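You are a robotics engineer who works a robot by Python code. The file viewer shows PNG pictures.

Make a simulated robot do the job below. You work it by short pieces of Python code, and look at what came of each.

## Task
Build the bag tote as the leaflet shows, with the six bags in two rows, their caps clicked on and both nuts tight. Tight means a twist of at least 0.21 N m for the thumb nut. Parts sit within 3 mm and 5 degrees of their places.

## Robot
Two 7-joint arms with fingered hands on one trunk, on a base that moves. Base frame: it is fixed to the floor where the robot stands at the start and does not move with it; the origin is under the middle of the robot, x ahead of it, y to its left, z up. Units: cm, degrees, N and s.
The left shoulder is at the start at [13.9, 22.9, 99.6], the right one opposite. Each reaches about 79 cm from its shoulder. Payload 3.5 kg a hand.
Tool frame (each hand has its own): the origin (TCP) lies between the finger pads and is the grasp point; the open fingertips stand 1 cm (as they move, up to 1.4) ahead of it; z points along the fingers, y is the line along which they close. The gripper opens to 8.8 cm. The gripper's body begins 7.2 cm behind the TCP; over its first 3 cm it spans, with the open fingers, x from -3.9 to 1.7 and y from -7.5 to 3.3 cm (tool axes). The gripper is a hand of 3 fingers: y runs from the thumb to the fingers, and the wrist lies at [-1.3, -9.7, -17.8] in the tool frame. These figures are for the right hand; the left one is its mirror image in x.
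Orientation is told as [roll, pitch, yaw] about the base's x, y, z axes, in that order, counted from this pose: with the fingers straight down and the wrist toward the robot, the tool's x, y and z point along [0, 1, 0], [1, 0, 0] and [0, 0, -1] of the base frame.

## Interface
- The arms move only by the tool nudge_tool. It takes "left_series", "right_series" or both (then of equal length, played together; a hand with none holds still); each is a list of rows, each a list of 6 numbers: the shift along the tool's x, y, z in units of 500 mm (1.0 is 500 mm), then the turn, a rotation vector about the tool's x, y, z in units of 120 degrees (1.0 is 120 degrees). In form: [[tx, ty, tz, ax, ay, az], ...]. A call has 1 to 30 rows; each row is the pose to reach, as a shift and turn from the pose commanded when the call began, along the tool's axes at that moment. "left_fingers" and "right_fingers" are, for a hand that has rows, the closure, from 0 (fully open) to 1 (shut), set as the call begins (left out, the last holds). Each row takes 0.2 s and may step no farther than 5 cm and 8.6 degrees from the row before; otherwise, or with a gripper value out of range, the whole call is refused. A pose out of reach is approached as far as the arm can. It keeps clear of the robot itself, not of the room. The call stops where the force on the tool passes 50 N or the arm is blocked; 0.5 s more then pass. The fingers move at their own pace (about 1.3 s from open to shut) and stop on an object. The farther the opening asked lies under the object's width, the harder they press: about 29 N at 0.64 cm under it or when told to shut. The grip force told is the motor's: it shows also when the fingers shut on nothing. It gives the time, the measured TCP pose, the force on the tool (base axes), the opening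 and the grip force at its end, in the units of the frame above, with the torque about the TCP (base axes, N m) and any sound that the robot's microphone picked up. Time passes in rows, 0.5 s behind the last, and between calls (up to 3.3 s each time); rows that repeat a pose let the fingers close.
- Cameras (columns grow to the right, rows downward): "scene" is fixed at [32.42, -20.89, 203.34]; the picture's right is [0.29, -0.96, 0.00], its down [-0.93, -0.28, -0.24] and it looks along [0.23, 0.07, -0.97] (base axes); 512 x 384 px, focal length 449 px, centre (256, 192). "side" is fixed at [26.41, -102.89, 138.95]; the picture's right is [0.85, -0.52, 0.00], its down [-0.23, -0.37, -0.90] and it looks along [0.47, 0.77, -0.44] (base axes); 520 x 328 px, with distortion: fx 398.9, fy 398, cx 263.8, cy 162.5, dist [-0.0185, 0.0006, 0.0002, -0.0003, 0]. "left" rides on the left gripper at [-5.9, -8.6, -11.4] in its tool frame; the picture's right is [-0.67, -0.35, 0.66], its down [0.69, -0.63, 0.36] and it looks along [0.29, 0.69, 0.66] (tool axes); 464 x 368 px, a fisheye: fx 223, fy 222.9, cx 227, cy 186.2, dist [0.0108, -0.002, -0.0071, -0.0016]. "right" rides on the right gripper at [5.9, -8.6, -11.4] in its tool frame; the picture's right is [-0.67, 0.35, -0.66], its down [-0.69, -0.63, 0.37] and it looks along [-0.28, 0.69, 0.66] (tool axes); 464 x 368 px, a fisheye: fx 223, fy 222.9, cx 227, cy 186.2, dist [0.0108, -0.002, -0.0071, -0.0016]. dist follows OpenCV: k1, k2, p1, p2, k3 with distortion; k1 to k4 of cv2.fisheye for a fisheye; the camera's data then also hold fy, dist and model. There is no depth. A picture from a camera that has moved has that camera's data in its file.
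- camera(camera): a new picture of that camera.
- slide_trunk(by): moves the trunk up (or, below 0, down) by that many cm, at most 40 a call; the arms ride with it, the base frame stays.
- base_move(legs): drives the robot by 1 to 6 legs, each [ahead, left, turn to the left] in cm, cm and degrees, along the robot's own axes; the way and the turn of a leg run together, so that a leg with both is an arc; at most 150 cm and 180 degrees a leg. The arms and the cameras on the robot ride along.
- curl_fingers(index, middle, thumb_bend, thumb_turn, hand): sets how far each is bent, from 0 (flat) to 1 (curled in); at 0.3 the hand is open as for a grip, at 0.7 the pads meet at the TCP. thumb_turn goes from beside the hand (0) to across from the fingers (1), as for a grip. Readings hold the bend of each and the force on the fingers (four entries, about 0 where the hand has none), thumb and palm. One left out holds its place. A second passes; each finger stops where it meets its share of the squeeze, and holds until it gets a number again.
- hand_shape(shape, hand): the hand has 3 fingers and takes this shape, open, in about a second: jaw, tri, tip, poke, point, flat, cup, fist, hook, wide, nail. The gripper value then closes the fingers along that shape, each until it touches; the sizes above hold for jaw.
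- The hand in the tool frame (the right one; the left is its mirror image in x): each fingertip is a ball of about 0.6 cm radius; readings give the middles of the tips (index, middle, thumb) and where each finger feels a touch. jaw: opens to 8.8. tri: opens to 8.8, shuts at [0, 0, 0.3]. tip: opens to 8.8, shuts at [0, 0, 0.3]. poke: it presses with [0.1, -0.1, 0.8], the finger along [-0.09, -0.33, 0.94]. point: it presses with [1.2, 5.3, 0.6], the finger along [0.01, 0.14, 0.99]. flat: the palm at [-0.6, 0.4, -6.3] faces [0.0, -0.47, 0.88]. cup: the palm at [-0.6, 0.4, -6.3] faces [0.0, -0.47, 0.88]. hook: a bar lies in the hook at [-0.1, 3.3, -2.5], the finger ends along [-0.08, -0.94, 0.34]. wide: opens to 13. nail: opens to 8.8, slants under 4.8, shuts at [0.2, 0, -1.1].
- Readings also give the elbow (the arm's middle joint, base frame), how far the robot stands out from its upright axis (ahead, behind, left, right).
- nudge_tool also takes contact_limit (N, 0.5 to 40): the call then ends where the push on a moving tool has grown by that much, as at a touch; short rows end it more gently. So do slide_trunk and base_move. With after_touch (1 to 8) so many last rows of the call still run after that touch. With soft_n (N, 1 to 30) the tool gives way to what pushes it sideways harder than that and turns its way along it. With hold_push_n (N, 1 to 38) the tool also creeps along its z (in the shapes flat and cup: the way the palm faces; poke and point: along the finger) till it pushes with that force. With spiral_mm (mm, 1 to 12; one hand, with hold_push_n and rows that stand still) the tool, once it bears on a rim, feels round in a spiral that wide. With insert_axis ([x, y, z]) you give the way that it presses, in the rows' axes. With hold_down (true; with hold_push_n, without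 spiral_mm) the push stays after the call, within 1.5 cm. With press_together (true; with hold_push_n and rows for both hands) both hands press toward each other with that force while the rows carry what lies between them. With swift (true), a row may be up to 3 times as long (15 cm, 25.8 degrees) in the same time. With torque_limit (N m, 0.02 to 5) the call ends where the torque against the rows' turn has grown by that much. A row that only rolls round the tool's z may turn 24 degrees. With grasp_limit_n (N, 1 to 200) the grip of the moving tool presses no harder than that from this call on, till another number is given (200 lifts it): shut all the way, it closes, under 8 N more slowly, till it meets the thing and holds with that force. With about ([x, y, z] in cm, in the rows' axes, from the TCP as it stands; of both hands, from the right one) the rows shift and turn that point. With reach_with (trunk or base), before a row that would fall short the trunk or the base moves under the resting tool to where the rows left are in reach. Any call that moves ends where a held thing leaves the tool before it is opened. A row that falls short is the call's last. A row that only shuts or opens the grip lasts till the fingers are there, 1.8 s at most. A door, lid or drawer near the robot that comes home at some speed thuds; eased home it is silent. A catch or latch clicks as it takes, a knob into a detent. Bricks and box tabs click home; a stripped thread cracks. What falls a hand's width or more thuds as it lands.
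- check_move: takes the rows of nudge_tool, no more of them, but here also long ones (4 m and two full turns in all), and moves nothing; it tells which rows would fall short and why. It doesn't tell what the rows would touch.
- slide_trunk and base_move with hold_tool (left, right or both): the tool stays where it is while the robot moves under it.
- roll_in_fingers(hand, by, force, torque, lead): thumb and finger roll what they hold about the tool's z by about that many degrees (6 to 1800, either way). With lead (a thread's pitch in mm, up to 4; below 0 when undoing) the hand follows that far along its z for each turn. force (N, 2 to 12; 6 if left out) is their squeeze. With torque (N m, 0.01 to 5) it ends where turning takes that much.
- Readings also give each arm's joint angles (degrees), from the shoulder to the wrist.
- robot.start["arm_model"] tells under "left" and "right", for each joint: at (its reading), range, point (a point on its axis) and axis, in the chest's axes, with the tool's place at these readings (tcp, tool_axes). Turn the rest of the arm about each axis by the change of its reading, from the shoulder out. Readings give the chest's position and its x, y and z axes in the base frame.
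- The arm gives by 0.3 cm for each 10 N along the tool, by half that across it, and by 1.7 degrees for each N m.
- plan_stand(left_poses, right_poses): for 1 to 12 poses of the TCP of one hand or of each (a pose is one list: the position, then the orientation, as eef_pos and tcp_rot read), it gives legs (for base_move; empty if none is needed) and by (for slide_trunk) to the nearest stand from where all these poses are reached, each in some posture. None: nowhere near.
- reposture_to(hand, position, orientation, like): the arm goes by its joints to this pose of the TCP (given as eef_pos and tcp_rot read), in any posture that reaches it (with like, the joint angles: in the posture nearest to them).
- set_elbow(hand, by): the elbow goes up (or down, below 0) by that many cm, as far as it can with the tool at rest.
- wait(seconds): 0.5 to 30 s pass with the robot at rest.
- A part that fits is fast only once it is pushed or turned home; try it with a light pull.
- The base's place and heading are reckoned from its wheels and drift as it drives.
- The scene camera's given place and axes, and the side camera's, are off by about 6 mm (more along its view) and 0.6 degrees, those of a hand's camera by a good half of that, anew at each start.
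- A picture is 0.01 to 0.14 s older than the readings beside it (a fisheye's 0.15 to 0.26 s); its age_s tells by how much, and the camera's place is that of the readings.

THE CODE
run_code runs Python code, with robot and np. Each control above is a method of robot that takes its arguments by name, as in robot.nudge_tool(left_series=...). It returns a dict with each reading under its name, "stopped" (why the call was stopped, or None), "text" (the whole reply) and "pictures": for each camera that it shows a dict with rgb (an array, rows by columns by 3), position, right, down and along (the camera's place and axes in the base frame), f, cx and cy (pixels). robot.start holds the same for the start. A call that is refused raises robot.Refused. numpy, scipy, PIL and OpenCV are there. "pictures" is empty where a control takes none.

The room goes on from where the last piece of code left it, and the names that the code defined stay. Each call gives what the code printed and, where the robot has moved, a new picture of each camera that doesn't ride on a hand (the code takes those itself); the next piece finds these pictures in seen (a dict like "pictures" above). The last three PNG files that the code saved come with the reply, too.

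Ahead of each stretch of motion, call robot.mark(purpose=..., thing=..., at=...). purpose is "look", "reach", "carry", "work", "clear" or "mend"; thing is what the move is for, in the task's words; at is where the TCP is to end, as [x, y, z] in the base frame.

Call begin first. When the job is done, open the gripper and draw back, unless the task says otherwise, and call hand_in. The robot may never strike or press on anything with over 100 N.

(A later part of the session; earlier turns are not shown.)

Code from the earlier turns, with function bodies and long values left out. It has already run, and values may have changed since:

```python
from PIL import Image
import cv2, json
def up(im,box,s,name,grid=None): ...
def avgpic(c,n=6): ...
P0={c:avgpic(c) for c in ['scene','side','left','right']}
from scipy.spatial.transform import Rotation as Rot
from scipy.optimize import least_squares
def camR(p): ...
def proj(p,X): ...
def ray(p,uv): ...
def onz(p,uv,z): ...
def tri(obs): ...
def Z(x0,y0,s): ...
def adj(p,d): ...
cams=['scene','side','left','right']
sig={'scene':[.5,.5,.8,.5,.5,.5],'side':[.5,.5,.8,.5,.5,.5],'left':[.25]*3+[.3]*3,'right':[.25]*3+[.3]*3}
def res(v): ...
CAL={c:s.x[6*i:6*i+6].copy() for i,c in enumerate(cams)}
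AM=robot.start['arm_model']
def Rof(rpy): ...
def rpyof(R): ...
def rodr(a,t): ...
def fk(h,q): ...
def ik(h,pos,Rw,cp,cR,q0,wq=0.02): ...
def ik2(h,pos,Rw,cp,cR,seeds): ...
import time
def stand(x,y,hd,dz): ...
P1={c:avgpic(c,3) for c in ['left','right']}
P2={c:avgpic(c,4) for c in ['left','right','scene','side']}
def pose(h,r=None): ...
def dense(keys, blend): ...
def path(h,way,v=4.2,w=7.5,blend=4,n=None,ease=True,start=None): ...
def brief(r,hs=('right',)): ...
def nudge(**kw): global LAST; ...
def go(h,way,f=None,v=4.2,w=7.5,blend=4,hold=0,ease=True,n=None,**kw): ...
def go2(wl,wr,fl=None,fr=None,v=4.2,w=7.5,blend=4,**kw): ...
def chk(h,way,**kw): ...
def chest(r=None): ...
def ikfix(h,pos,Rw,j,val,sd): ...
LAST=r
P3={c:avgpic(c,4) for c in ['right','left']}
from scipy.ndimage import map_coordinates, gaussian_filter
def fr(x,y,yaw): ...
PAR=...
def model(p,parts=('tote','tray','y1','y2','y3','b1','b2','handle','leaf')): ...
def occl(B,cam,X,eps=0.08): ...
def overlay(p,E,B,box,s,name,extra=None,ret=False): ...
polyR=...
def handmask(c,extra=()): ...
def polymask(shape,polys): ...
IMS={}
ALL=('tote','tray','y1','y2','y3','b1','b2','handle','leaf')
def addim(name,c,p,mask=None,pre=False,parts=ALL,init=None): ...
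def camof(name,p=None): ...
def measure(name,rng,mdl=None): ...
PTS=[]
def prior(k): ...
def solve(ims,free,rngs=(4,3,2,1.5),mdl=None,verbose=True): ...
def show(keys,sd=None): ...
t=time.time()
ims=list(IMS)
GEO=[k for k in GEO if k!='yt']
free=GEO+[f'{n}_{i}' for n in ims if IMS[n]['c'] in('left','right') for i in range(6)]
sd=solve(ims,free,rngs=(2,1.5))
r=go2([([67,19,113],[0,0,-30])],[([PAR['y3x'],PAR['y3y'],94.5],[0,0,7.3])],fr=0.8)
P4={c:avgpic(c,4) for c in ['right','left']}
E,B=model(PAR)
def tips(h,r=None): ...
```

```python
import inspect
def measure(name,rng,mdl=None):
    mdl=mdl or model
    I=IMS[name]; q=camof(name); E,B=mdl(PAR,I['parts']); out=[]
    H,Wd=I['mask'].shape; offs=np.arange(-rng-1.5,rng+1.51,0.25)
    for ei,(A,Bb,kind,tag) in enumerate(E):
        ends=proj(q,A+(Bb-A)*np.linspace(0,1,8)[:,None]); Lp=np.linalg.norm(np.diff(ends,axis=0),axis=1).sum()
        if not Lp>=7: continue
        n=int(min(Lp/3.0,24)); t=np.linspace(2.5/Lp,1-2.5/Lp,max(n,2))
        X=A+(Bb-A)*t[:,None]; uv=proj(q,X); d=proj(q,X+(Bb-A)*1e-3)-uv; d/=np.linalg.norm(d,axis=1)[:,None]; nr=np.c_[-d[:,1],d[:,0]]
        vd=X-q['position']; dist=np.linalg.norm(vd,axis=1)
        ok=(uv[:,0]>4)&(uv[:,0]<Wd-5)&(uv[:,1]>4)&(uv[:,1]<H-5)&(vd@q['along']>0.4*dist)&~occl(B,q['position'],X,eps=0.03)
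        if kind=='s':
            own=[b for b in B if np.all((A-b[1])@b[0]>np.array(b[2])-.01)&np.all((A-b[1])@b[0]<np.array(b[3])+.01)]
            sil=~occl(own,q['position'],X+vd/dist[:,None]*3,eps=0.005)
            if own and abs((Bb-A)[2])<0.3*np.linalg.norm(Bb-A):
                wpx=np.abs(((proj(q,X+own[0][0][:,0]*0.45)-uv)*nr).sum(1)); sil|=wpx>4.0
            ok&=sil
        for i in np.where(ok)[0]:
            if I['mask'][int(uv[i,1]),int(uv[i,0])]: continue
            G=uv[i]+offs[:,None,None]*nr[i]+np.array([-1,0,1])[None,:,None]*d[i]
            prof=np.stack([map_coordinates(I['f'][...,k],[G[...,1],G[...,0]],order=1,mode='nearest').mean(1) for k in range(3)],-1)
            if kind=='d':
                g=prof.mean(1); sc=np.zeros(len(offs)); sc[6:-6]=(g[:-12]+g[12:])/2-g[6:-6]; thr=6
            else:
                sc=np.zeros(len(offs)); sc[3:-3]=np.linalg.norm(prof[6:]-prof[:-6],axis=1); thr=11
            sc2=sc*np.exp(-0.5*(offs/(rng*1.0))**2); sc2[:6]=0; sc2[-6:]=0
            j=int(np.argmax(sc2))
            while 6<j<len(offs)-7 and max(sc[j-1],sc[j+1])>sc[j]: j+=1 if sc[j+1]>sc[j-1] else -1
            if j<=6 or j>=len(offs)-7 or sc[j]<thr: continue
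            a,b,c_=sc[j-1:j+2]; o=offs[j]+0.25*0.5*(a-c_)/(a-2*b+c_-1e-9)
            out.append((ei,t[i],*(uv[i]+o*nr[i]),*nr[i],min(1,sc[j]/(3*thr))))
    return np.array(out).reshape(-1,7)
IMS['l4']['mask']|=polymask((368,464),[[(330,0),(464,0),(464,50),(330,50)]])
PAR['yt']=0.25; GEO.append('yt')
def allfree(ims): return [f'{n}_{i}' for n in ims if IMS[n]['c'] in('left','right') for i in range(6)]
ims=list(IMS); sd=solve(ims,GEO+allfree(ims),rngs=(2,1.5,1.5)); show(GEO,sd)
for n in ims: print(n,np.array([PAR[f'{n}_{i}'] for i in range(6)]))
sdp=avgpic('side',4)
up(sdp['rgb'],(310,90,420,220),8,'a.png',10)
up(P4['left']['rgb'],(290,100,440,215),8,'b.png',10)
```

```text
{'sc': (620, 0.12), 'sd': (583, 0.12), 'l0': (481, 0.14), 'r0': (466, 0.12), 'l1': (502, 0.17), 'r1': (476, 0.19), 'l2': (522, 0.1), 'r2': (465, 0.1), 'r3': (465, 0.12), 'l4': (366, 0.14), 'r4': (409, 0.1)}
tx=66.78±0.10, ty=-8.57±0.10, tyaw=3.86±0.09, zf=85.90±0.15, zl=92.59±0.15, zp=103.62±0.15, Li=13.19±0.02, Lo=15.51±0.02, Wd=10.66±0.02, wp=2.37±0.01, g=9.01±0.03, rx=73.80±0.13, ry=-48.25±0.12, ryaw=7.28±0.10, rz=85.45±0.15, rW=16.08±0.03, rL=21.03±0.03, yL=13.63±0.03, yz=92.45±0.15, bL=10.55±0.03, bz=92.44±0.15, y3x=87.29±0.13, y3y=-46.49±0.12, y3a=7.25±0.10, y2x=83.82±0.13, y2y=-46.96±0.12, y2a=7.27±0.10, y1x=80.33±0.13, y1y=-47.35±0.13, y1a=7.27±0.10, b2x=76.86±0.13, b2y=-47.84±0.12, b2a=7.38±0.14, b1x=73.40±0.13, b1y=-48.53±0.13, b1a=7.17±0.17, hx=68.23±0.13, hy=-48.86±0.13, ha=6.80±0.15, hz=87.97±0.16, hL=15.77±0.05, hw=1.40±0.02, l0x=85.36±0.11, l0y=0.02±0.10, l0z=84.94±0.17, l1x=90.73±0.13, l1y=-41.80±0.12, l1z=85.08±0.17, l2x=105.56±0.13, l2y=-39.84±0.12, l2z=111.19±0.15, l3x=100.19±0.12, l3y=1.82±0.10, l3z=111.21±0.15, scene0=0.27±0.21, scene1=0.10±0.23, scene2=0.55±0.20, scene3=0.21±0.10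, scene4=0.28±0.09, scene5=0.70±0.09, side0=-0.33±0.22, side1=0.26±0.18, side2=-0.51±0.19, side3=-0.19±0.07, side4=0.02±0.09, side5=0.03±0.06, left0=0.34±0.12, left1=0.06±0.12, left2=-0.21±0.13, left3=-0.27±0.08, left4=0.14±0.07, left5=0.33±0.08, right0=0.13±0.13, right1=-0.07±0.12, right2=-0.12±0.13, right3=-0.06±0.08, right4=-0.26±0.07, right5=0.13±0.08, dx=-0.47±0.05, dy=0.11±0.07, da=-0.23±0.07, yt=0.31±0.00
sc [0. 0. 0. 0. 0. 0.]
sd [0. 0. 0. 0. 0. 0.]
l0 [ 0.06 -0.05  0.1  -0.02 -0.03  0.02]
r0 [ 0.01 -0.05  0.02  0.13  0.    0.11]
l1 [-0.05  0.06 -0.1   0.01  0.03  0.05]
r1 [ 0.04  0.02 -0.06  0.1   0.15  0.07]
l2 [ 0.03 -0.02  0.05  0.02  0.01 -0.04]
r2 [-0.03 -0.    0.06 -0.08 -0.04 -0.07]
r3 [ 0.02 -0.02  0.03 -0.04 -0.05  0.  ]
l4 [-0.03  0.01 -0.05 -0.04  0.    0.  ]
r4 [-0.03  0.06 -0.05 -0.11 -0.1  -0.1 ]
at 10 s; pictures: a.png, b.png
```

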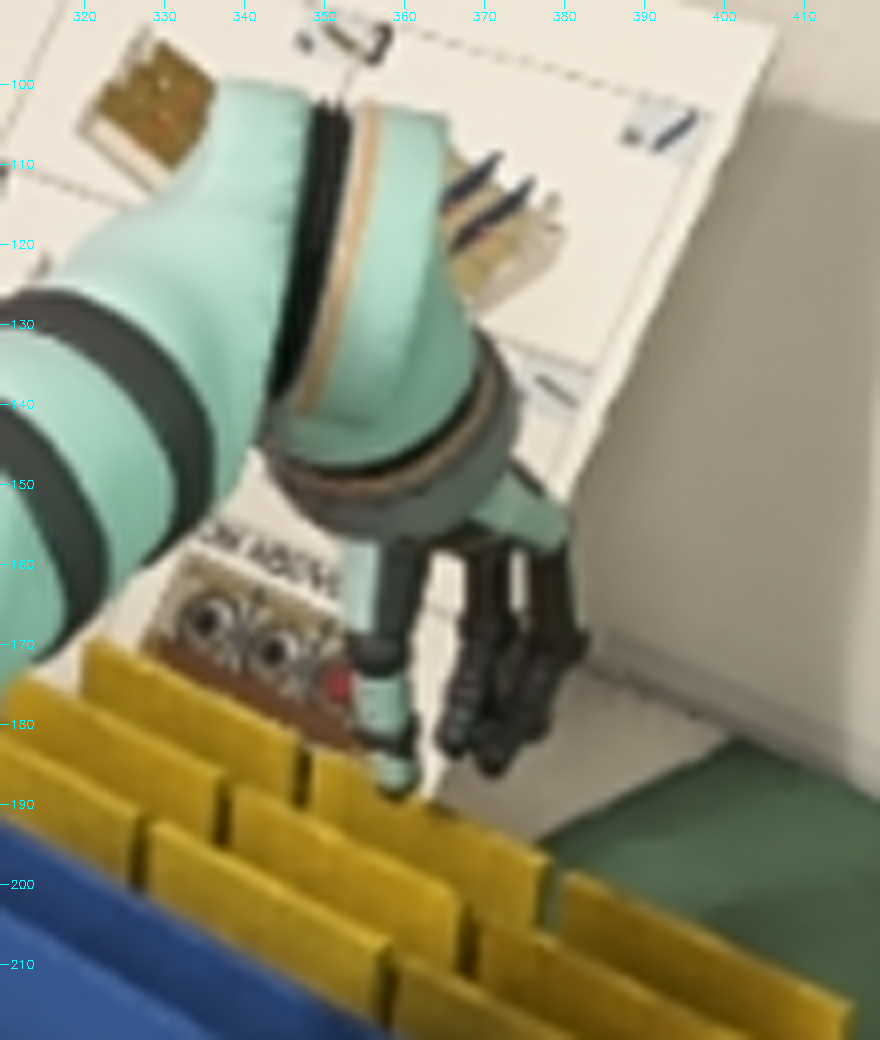

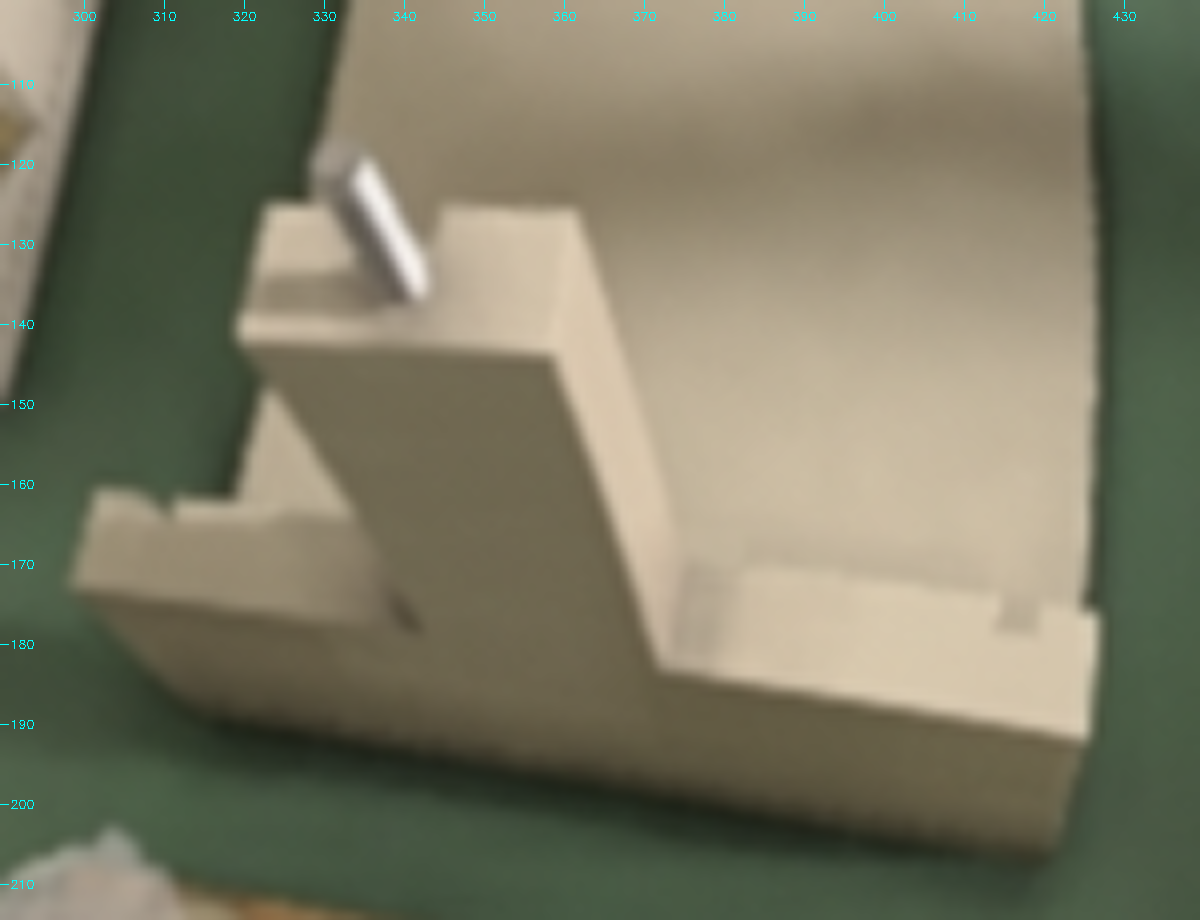

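```python
tg=[PAR['y3x'],PAR['y3y'],PAR['yz']-1.5]
robot.mark(purpose='reach',thing='yellow board (far one in the rack)',at=tg)
r=go('right',[(tg,[0,0,PAR['y3a']])],v=1.5,contact_limit=5)
if not r['stopped']:
    r=nudge(right_series=[[0]*6],right_fingers=1.0)
print(r['right_fingertips'],r['right_bend']); print(r['text'][-700:])
P5=avgpic('right',3); S5=r
addim('r5','right',P5,mask=handmask('right',[[(180,215),(230,195),(300,150),(312,250),(230,280),(185,250)]]))
E,B=model(PAR)
overlay(camof('r5'),E,B,(0,60,400,368),3,'c.png',extra=tips('right'))
```

```text
t=12.1 stopped=None
 right: pos [87.27, -46.61, 90.92] rot [0.0, -0.1, 7.2] F [0.3, 0.0, 0.5] T [-0.01, 0.01, 0.02] w 1.78 grip 0.0 ff [0.0, 0.0, 0.0, 0.0, 0.0, 0.1] q [73.5, 53.2, -36.9, 57.7, 85.4, -76.1, 27.6]
  >> right joints allow a turn about the tool's z of: [80.0, -30.0]
t=13.4 stopped=None
 right: pos [87.37, -46.61, 90.85] rot [0.0, -0.1, 7.2] F [0.4, -0.1, -0.1] T [0.02, -0.03, -0.05] w 0.0 grip 28.3 ff [15.2, 4.8, 0.1, 0.1, 19.3, 0.0] q [73.6, 53.2, -36.9, 57.7, 85.4, -76.1, 27.6]
  >> right joints allow a turn about the tool's z of: [80.0, -30.0]
[[0.58, 0.51, 0.35], [-0.96, 0.59, 0.21], [-0.05, -0.78, 0.19]] [0.68, 0.7, 0.69, 1.0]
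pper_force: 28.3
right_shape: jaw
right_bend: [0.68, 0.7, 0.69, 1.0]
right_finger forces: [15.2, 4.8, 0.1, 0.1, 19.3, 0.0]
right_fingertips: [[0.58, 0.51, 0.35], [-0.96, 0.59, 0.21], [-0.05, -0.78, 0.19]]
right_touch: [[0.62, 0.19, 0.34], [-0.86, 0.23, 0.31], [-0.02, -0.42, 0.17]]
right_joint angles: [73.6, 53.2, -36.9, 57.7, 85.4, -76.1, 27.6]
right_elbow: [49.18, -52.52, 104.42]
right joints allow a turn about the tool's z of: [80.0, -30.0]
trunk travel left (down, up): [-17.3, 28.2]
robot x, y, heading: [15.7, -11.58, 0.1]
stands out: [76.0, 23.8, 57.0, 47.9]
chest position: [19.39, -11.91, 109.25]
chest axes: [[0.9774, -0.0037, -0.2112], [0.0037, 1.0, -0.0002], [0.2112, -0.0006, 0.9774]]
at 13 s; pictures: scene, side, c.png
```

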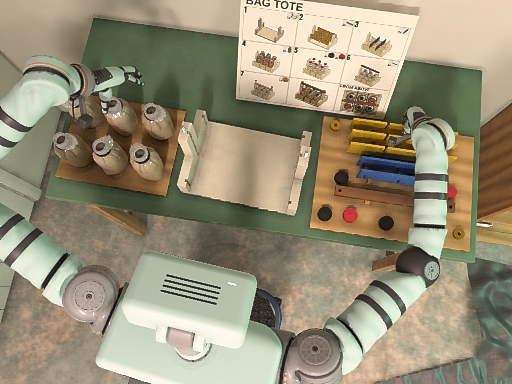

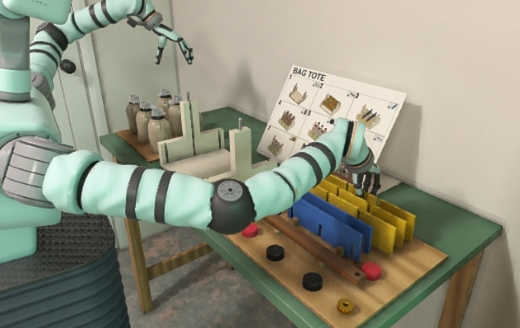

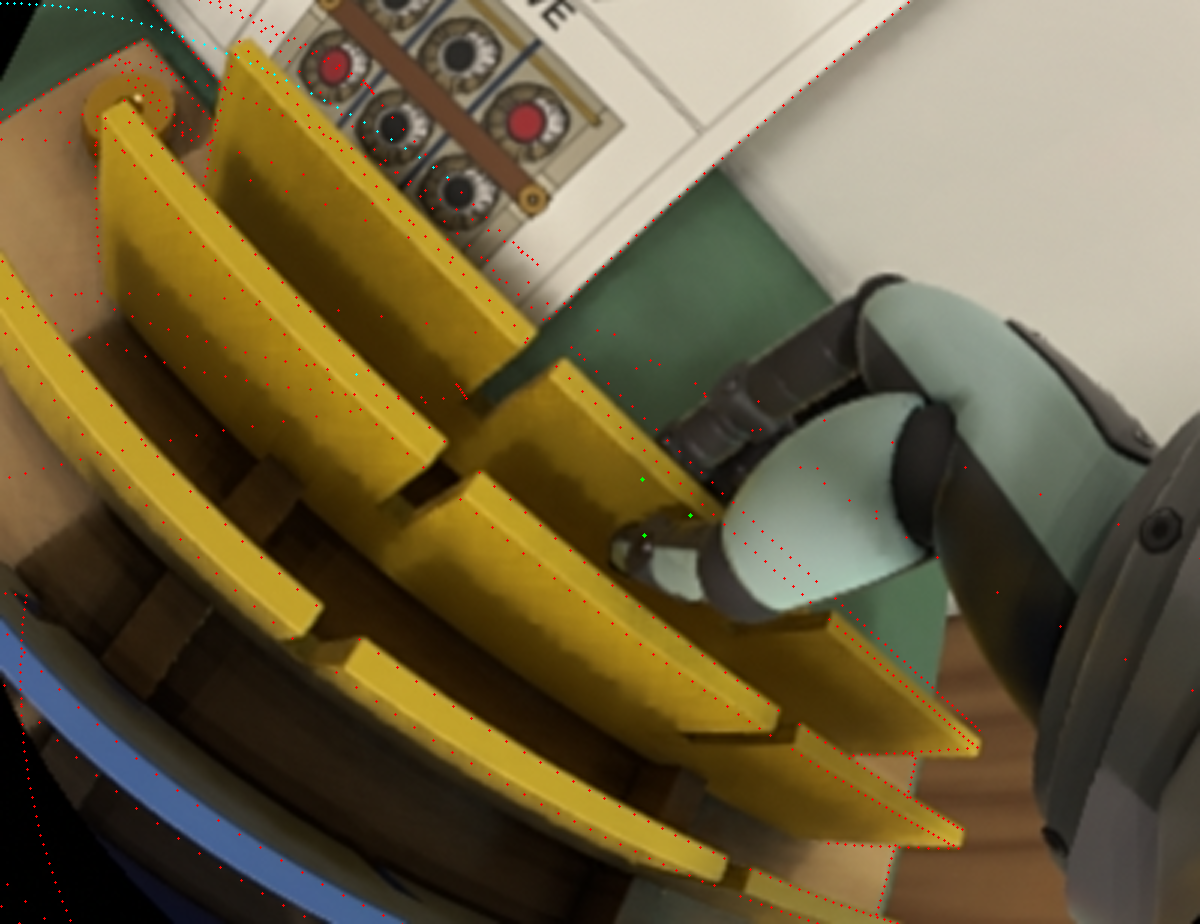

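```python
def T(v,u,z):
    M,o=fr(PAR['tx'],PAR['ty'],PAR['tyaw']); return M@np.array([v,u,z],float)+o
def toT(X):
    M,o=fr(PAR['tx'],PAR['ty'],PAR['tyaw']); return (np.array(X)-o)@M
def postpts():
    return np.array([T(v,s*u,z) for s in(1,-1) for v in(-2.4,0,2.4) for u in(13.2,15.5) for z in (95,99,103.6)]+[T(0,s*14.5,106.6) for s in (1,-1)])
def clear(h,q):
    c,Rc=chest(); p,R,P,A=fk(h,q); P=c+P@Rc.T; PP=postpts(); out=[]
    for a,b in [(P[3],P[4]),(P[4],P[5]),(P[5],P[6]),(P[6],c+Rc@(p+R@np.array([-1.3 if h=='right' else 1.3,-6.5,-12])))]:
        t=np.clip((PP-a)@(b-a)/((b-a)@(b-a)),0,1); out.append(np.linalg.norm(PP-(a+t[:,None]*(b-a)),axis=1).min())
    return np.round(out,1)
for ps in [[75.8,-8,100],[75.8,-8,91.3]]:
    for v in [70,85,100,115]:
        q,e,el=ikfix('right',ps,Rof([0,0,3.9]),0,v,[90,30,-60,90,85,-100,100]); print(ps,np.round(q),round(e,2),el,clear('right',q))
p0,_=pose('right')
way=[(p0+[0,0,11],[0,0,7.2]),(T(9.1,-8,102),[0,0,4.3]),(T(9.1,0,99.8),[0,0,PAR['tyaw']])]
chk('right',way+[(T(9.1,0,91.3),[0,0,3.9])],blend=3)
```

```text
[75.8, -8, 100] [  78.  -14.   -0.   80.   36. -134.   70.] 0.85 [ 48.99 -21.51  97.42] [10.7  9.9 14.8 14.2]
[75.8, -8, 100] [  85.   10.  -30.   79.   71. -131.   94.] 0.0 [ 53.98 -30.65 102.08] [ 6.4  6.3 15.1 14.4]
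[75.8, -8, 100] [ 100.   27.  -59.   80.   88. -108.  100.] 0.0 [ 55.43 -35.73 111.19] [10.9  9.6 15.1 14.4]
[75.8, -8, 100] [115.  32. -83.  80.  97. -87.  99.] 0.0 [ 54.31 -36.06 118.76] [15.6 13.2 15.1 14.4]
[75.8, -8, 91.3] [  70.   -0.  -22.   80.   47. -122.   79.] 0.0 [ 49.92 -28.17  94.01] [ 8.9  6.9 11.9 11.9]
[75.8, -8, 91.3] [  85.   21.  -53.   81.   72. -108.   97.] 0.0 [ 54.49 -35.34 102.6 ] [ 6.4  3.8 11.9 11.9]
[75.8, -8, 91.3] [100.  28. -76.  82.  82. -90. 102.] 0.0 [ 55.42 -36.51 110.6 ] [ 9.2  6.1 11.9 11.9]
[75.8, -8, 91.3] [115.  29. -98.  82.  90. -71. 103.] 0.0 [ 54.61 -34.78 117.64] [12.5  8.5 11.9 11.9]
right check: every row is in reach
right fingertips at the last pose, as now bent (base frame): [[76.3, -7.3, 91.0], [76.5, -8.8, 91.1], [75.1, -8.0, 91.2]]
at 13 s; pictures: scene, side
```

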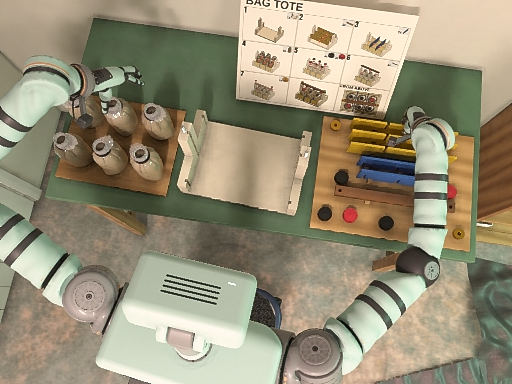

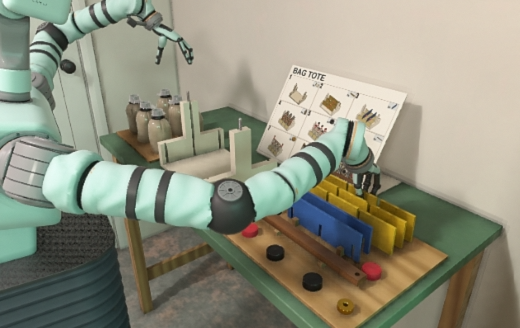

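```python
def sim(h,q0,way,blend=3,verbose=True,start=None):
    c,Rc=chest(); q=np.array(q0,float); p,R,P,A=fk(h,q); p0,Ra=start or pose(h); off=c+Rc@p-p0
    rows=path(h,way,v=2,w=4,blend=blend,ease=False,start=(p0,Ra)); lo,hi=np.array(AM[h]['range']).T; mc=np.ones(4)*99; mm=99
    for rw in rows:
        pt=Rc.T@(p0+off+Ra@np.array(rw[:3])*50-c); Rt=Rc.T@Ra@Rot.from_rotvec(np.radians(np.array(rw[3:])*120)).as_matrix()
        for it in range(4):
            p,R,P,A=fk(h,q); e=np.r_[pt-p,20*Rot.from_matrix(Rt@R.T).as_rotvec()]; J=np.vstack([np.cross(A,p-P).T,20*A.T])
            q+=np.degrees(J.T@np.linalg.solve(J@J.T+0.5*np.eye(6),e))
        mc=np.minimum(mc,clear(h,q)); mm=min(mm,np.min(np.minimum(q-lo,hi-q)))
    if verbose: print(np.round(q),'elbow',c+Rc@fk(h,q)[2][3],'min clear',mc,'margin',round(mm))
    return q
full=way+[(T(9.1,0,91.3),[0,0,3.9])]
sim('right',LAST['right_joint angles'],full)
for v in [85,95,105]:
    q,e,el=ikfix('right',p0,Rof([0,0,7.2]),0,v,LAST['right_joint angles']); print(v,np.round(q),el); sim('right',q,full)
```

```text
[  91.   24.  -62.   82.   77. -102.  100.] elbow [ 55.12 -36.09 105.89] min clear [ 7.1  5.  10.   8.7] margin 47
85 [ 85.  60. -67.  56. 101. -61.  25.] [ 49.49 -53.24 109.28]
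[105.  29. -84.  82.  85. -83. 103.] elbow [ 55.31 -36.12 113.2 ] min clear [10.4  6.8  9.7  8.4] margin 52
95 [ 95.  61. -89.  56. 113. -51.  22.] [ 49.71 -52.75 112.73]
[ 118.   28. -103.   81.   92.  -67.  103.] elbow [ 54.22 -33.97 119.09] min clear [13.3  9.2  9.7  8.4] margin 44
105 [ 105.   60. -111.   56.  128.  -41.   15.] [ 50.19 -51.31 115.84]
[ 135.   20. -129.   81.  104.  -43.   99.] elbow [ 51.03 -28.24 125.09] min clear [17.9 12.   9.7  8.4] margin 18
at 13 s; pictures: none, as the robot has not moved
```

```python
robot.mark(purpose='carry',thing='yellow board to the far grooves',at=list(way[-1][0]))
r=go('right',way,blend=3,v=4.0)
print(r['right_elbow'],clear('right',r['right_joint angles']),r.get('right_touch'))
P6={c:avgpic(c,3) for c in ['right','left','scene','side']}; S6=r
maskRc=handmask('right',[[(200,232),(215,200),(300,150),(312,250),(250,270),(215,262)]])
addim('r6','right',P6['right'],mask=maskRc); addim('l6','left',P6['left'])
E,B=model(PAR,('tote','leaf'))
overlay(camof('r6'),E,B,(0,0,400,368),3,'c.png',extra=tips('right'))
overlay(camof('l6'),E,B,(250,0,464,220),5,'b.png')
```

```text
t=17.7 stopped=None
 right: pos [75.8, -7.82, 99.84] rot [-0.1, 0.3, 4.1] F [-0.5, -0.2, -0.2] T [-0.01, 0.0, -0.04] w 0.0 grip 28.8 ff [19.8, 8.4, 0.1, 0.1, 28.2, 0.1] q [100.4, 26.9, -59.4, 80.7, 88.8, -108.6, 100.8]
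  >> right joints allow a turn about the tool's z of: [70.0, -100.0]
[55.15, -36.0, 111.01] [10.9  9.9 15.4 14.8] [[0.53, 0.2, 0.43], [-0.69, 0.17, 0.19], [0.01, -0.37, 0.39]]
at 18 s; pictures: scene, side, c.png, b.png
```

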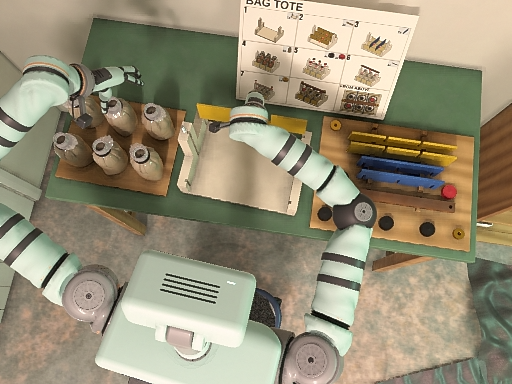

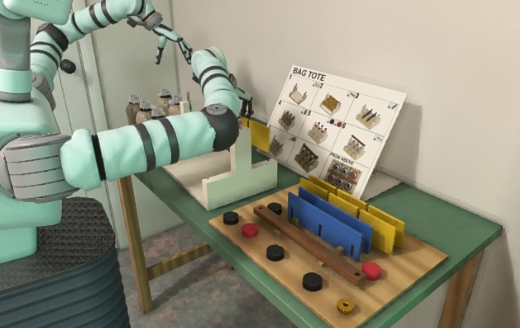

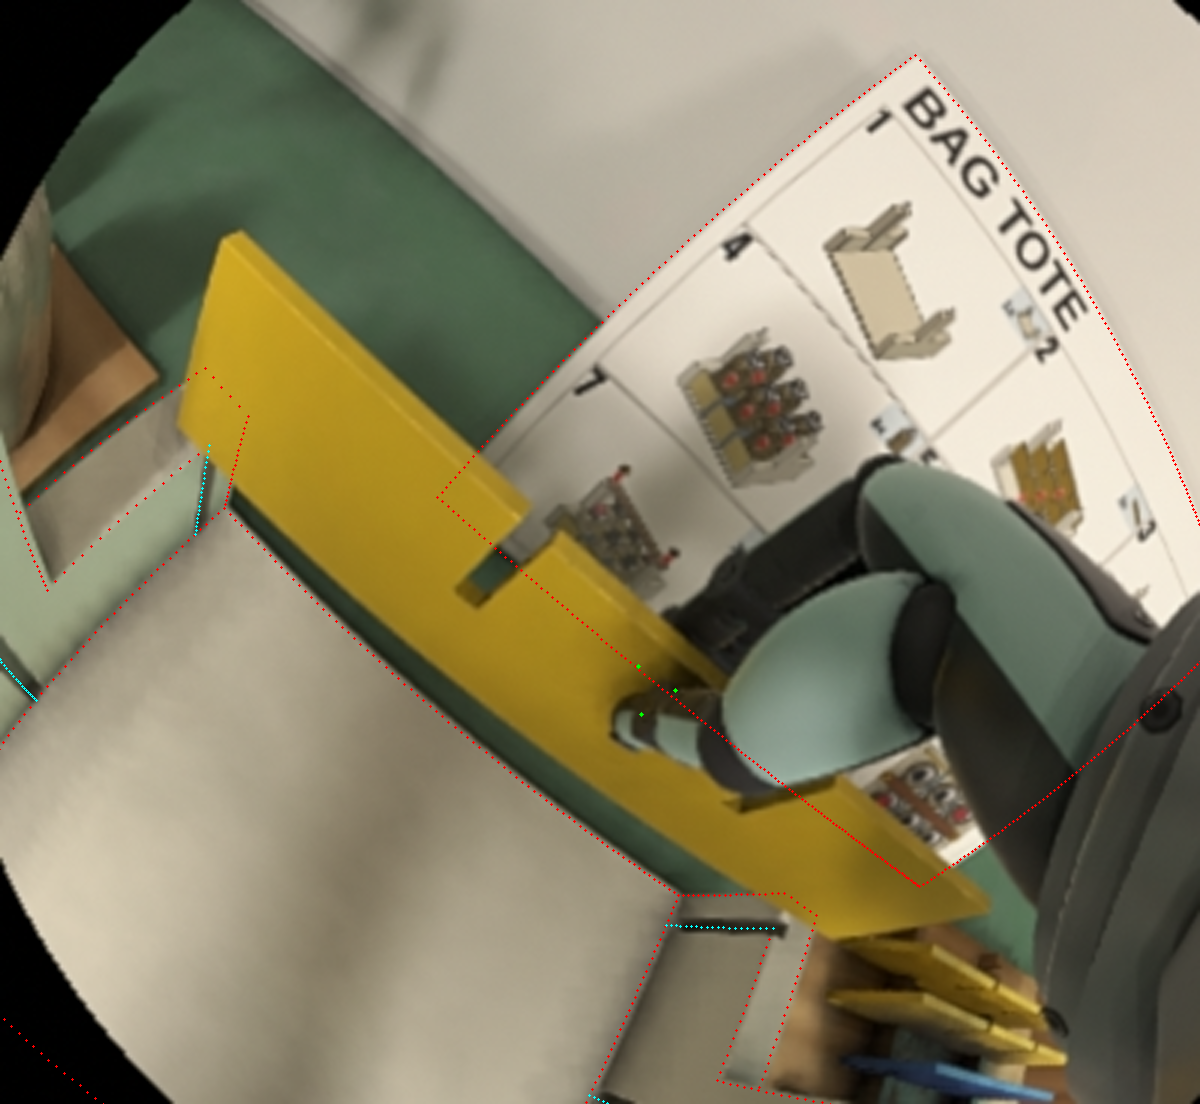

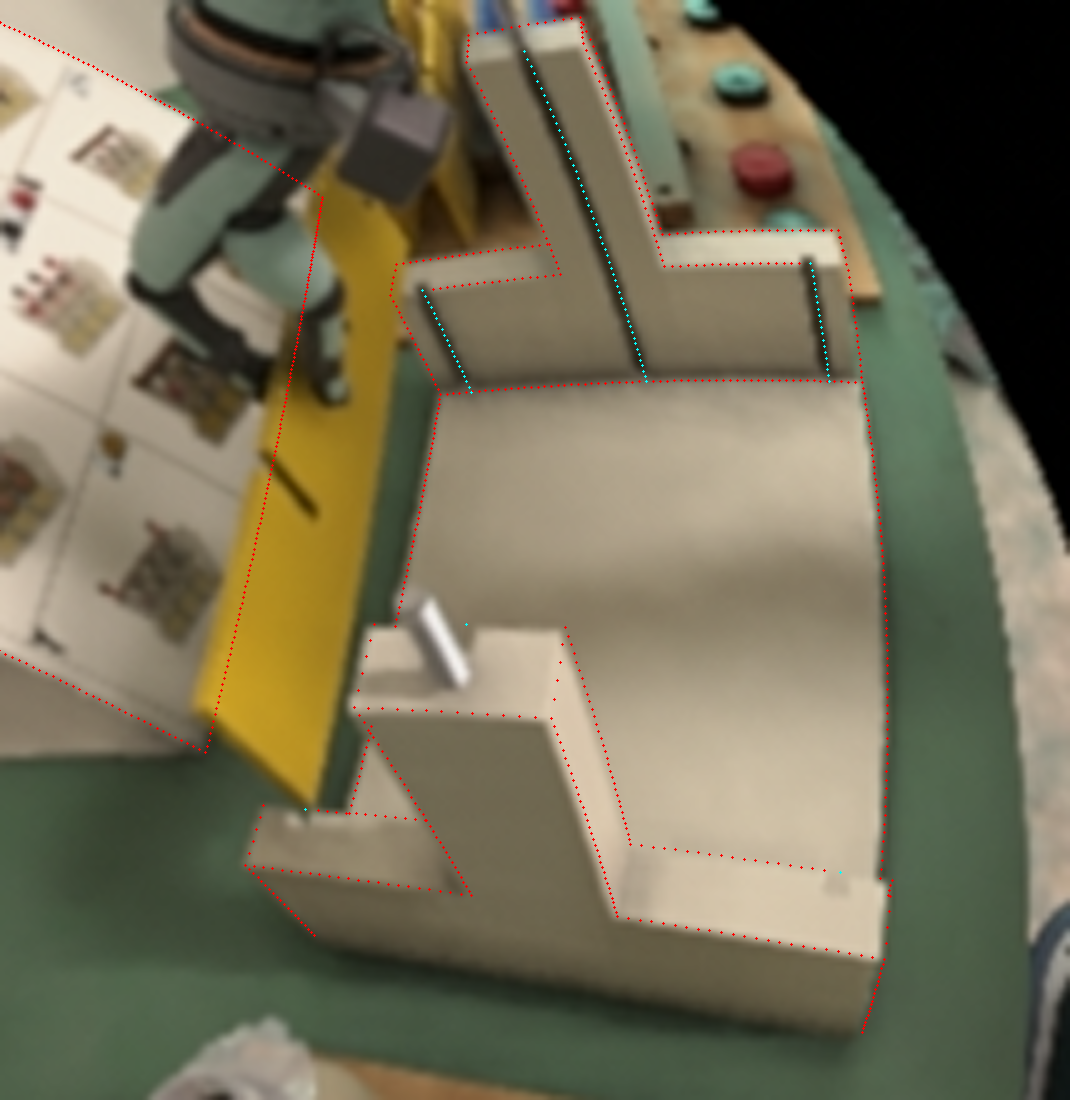

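```python
PAR.update(yH=6.7,ys=4.5,ysw=0.4,ysd=3.4,bH=6.7)
base_model=model
def heldframe(p):
    return Rot.from_euler('xyz',[p['Hr'],p['Hp'],p['Ha']],degrees=True).as_matrix(),np.array([p['Hx'],p['Hy'],p['Hz']])
def board(p,M,o,kind,tag):
    E=[];L=p[kind+'L'];t=p['yt'];H=p['yH'];sw=p['ysw'];sd_=p['ysd']
    def add(a,b,k='s'): E.append((M@np.array(a,float)+o,M@np.array(b,float)+o,k,tag))
    sl=[-p['ys'],p['ys']] if kind=='y' else [-p['g'],0,p['g']]
    br=[-L]+[x for s in sl for x in(s-sw,s+sw)]+[L]; segs=list(zip(br[::2],br[1::2]))
    zs,zo,zd=(0,-H,-sd_) if kind=='y' else (-H,0,-H+sd_)
    Bx=[(M,o,[-t,a,-H],[t,b,0]) for a,b in segs]+[(M,o,[-t,-L,min(zo,zd)],[t,L,max(zo,zd)])]
    for s in(1,-1):
        for a,b in segs: add([s*t,a,zs],[s*t,b,zs],'h')
        add([s*t,-L,zo],[s*t,L,zo],'h')
        for e in(1,-1): add([s*t,e*L,-H],[s*t,e*L,0],'h')
        for x in br[1:-1]: add([s*t,x,zs],[s*t,x,zd],'h')
    for e in(1,-1):
        add([-t,e*L,0],[t,e*L,0],'h'); add([-t,e*L,-H],[t,e*L,-H],'h')
    return E,Bx
def model(p,parts=ALL):
    E,B=base_model(p,parts)
    for k in 'yb':
        if 'held'+k in parts:
            e,b=board(p,*heldframe(p),k,'held'); E+=e; B+=b
    for i,s in enumerate((1,0,-1)):
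        if f'in{i}' in parts:
            M,o=fr(p['tx'],p['ty'],p['tyaw']); e,b=board(p,M,o+M@[s*p['g']+p[f'i{i}v'],p[f'i{i}u'],p['zf']+p['yH']+p[f'i{i}z']],'y','in'); E+=e; B+=b
    for i,s in enumerate((1,-1)):
        if f'ib{i}' in parts:
            M,o=fr(p['tx'],p['ty'],p['tyaw']); M2,_=fr(0,0,p['tyaw']+90); e,b=board(p,M2,o+M@[p[f'j{i}v'],s*p['ys']+p[f'j{i}u'],p['zf']+p['yH']+p[f'j{i}z']],'b','in'); E+=e; B+=b
    return E,B
for i in range(3): PAR.update({f'i{i}v':0,f'i{i}u':0,f'i{i}z':0,f'j{i}v':0,f'j{i}u':0,f'j{i}z':0})
_measure=measure
def measure(name,rng,mdl=None):
    m=_measure(name,rng,mdl); I=IMS[name]; q=camof(name); E,B=(mdl or model)(PAR,I['parts']); keep=np.ones(len(m),bool)
    for ei in set(m[:,0].astype(int)):
        A,Bb,kind,tag=E[ei]
        if kind!='h': continue
        idx=np.where(m[:,0]==ei)[0]; X=A+(Bb-A)*m[idx,1:2]; vd=X-q['position']; vd/=np.linalg.norm(vd,axis=1)[:,None]
        own=[b for b in B if np.all((A-b[1])@b[0]>np.array(b[2])-.01)&np.all((A-b[1])@b[0]<np.array(b[3])+.01)]
        sil=~occl([b for b in B if b[1] is own[0][1]],q['position'],X+vd*2,eps=0.005)
        wpx=np.abs(((proj(q,X+own[0][0][:,0]*0.55)-proj(q,X))*m[idx,4:6]).sum(1))
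        keep[idx]=sil|(wpx>4.5)
    return m[keep]
HK=['Hx','Hy','Hz','Hr','Hp','Ha']
PAR.update(Hx=76.0,Hy=-7.8,Hz=101.3,Hr=0,Hp=10,Ha=4)
z3=Z(0,0,3); z5=Z(250,0,5)
co=[('r6',(-1,1,0),z3(222,240)),('r6',(-1,1,1),z3(178,425)),('r6',(1,-1,0),z3(990,905)),('r6',(-1,-1,1),z3(830,940)),('l6',(-1,1,0),z5(212,710)),('l6',(-1,1,1),z5(320,800))]
def fitcorners(co,kind='y'):
    def f(x):
        M,o=heldframe(dict(zip(HK,x)))
        return np.concatenate([proj(camof(n),M@[a*PAR['yt'],b*PAR[kind+'L'],-c_*PAR['yH']]+o)[0]-uv for n,(a,b,c_),uv in co])
    s=least_squares(f,[PAR[k] for k in HK]); PAR.update(zip(HK,s.x)); print(s.x,s.fun)
fitcorners(co)
addim('s6','scene',P6['scene'],polymask((384,512),[[(0,0),(170,60),(170,384),(0,384)],[(207,118),(228,118),(232,104),(246,102),(247,85),(270,85),(272,120),(380,195),(380,384),(300,384),(320,205),(228,142),(207,138)]]))
for n in('r6','l6','s6'): IMS[n]['parts']=('tote','leaf','heldy')
IMS['l6']['mask']|=polymask((368,464),[[(275,0),(340,0),(340,42),(320,45),(322,84),(295,84),(272,58)]])
sd=solve(['r6','l6','s6'],HK+allfree(['r6','l6'])+['yH','ys','ysw','ysd'],rngs=(3,2,1.5)); show(HK+['yH','ys','ysw','ysd'],sd)
def rep(kind='y'):
    M,o=heldframe(PAR); L=PAR[kind+'L']
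    for nm,a in [('bottom L',[0,L,-PAR['yH']]),('bottom R',[0,-L,-PAR['yH']]),('top L',[0,L,0]),('top R',[0,-L,0])]: print(nm,toT(M@a+o))
    p,R=pose('right'); print('in tool',R.T@(o-p),'axes',(R.T@M).T.round(3).tolist())
rep()
E,B=model(PAR,('tote','leaf','heldy'))
overlay(camof('r6'),E,B,(0,50,360,368),4,'c.png')
overlay(camof('l6'),E,B,(250,0,464,220),5,'b.png')
overlay(camof('s6'),E,B,(165,85,325,225),7,'a.png')
```

```text
[ 75.75  -7.66 101.33  -2.28   3.6    4.98] [-0.91  0.01  0.48  0.8   0.38 -0.81 -0.74  0.81 -0.69 -1.18 -1.57  0.58]
{'r6': (328, 0.12), 'l6': (424, 0.17), 's6': (258, 0.11)}
Hx=75.72±0.02, Hy=-7.79±0.03, Hz=101.27±0.03, Hr=-1.55±0.13, Hp=4.67±0.37, Ha=5.99±0.10, yH=6.51±0.06, ys=4.55±0.03, ysw=0.42±0.01, ysd=3.15±1.00
bottom L [ 7.92 13.59 94.41]
bottom R [  8.99 -13.63  95.15]
top L [  8.44  13.78 100.9 ]
top R [  9.51 -13.44 101.63]
in tool [ 0.03 -0.08 -1.42] axes [[0.033, 0.997, 0.076], [0.999, -0.035, 0.025], [0.028, 0.075, -0.997]]
at 18 s; pictures: c.png, b.png, a.png
```

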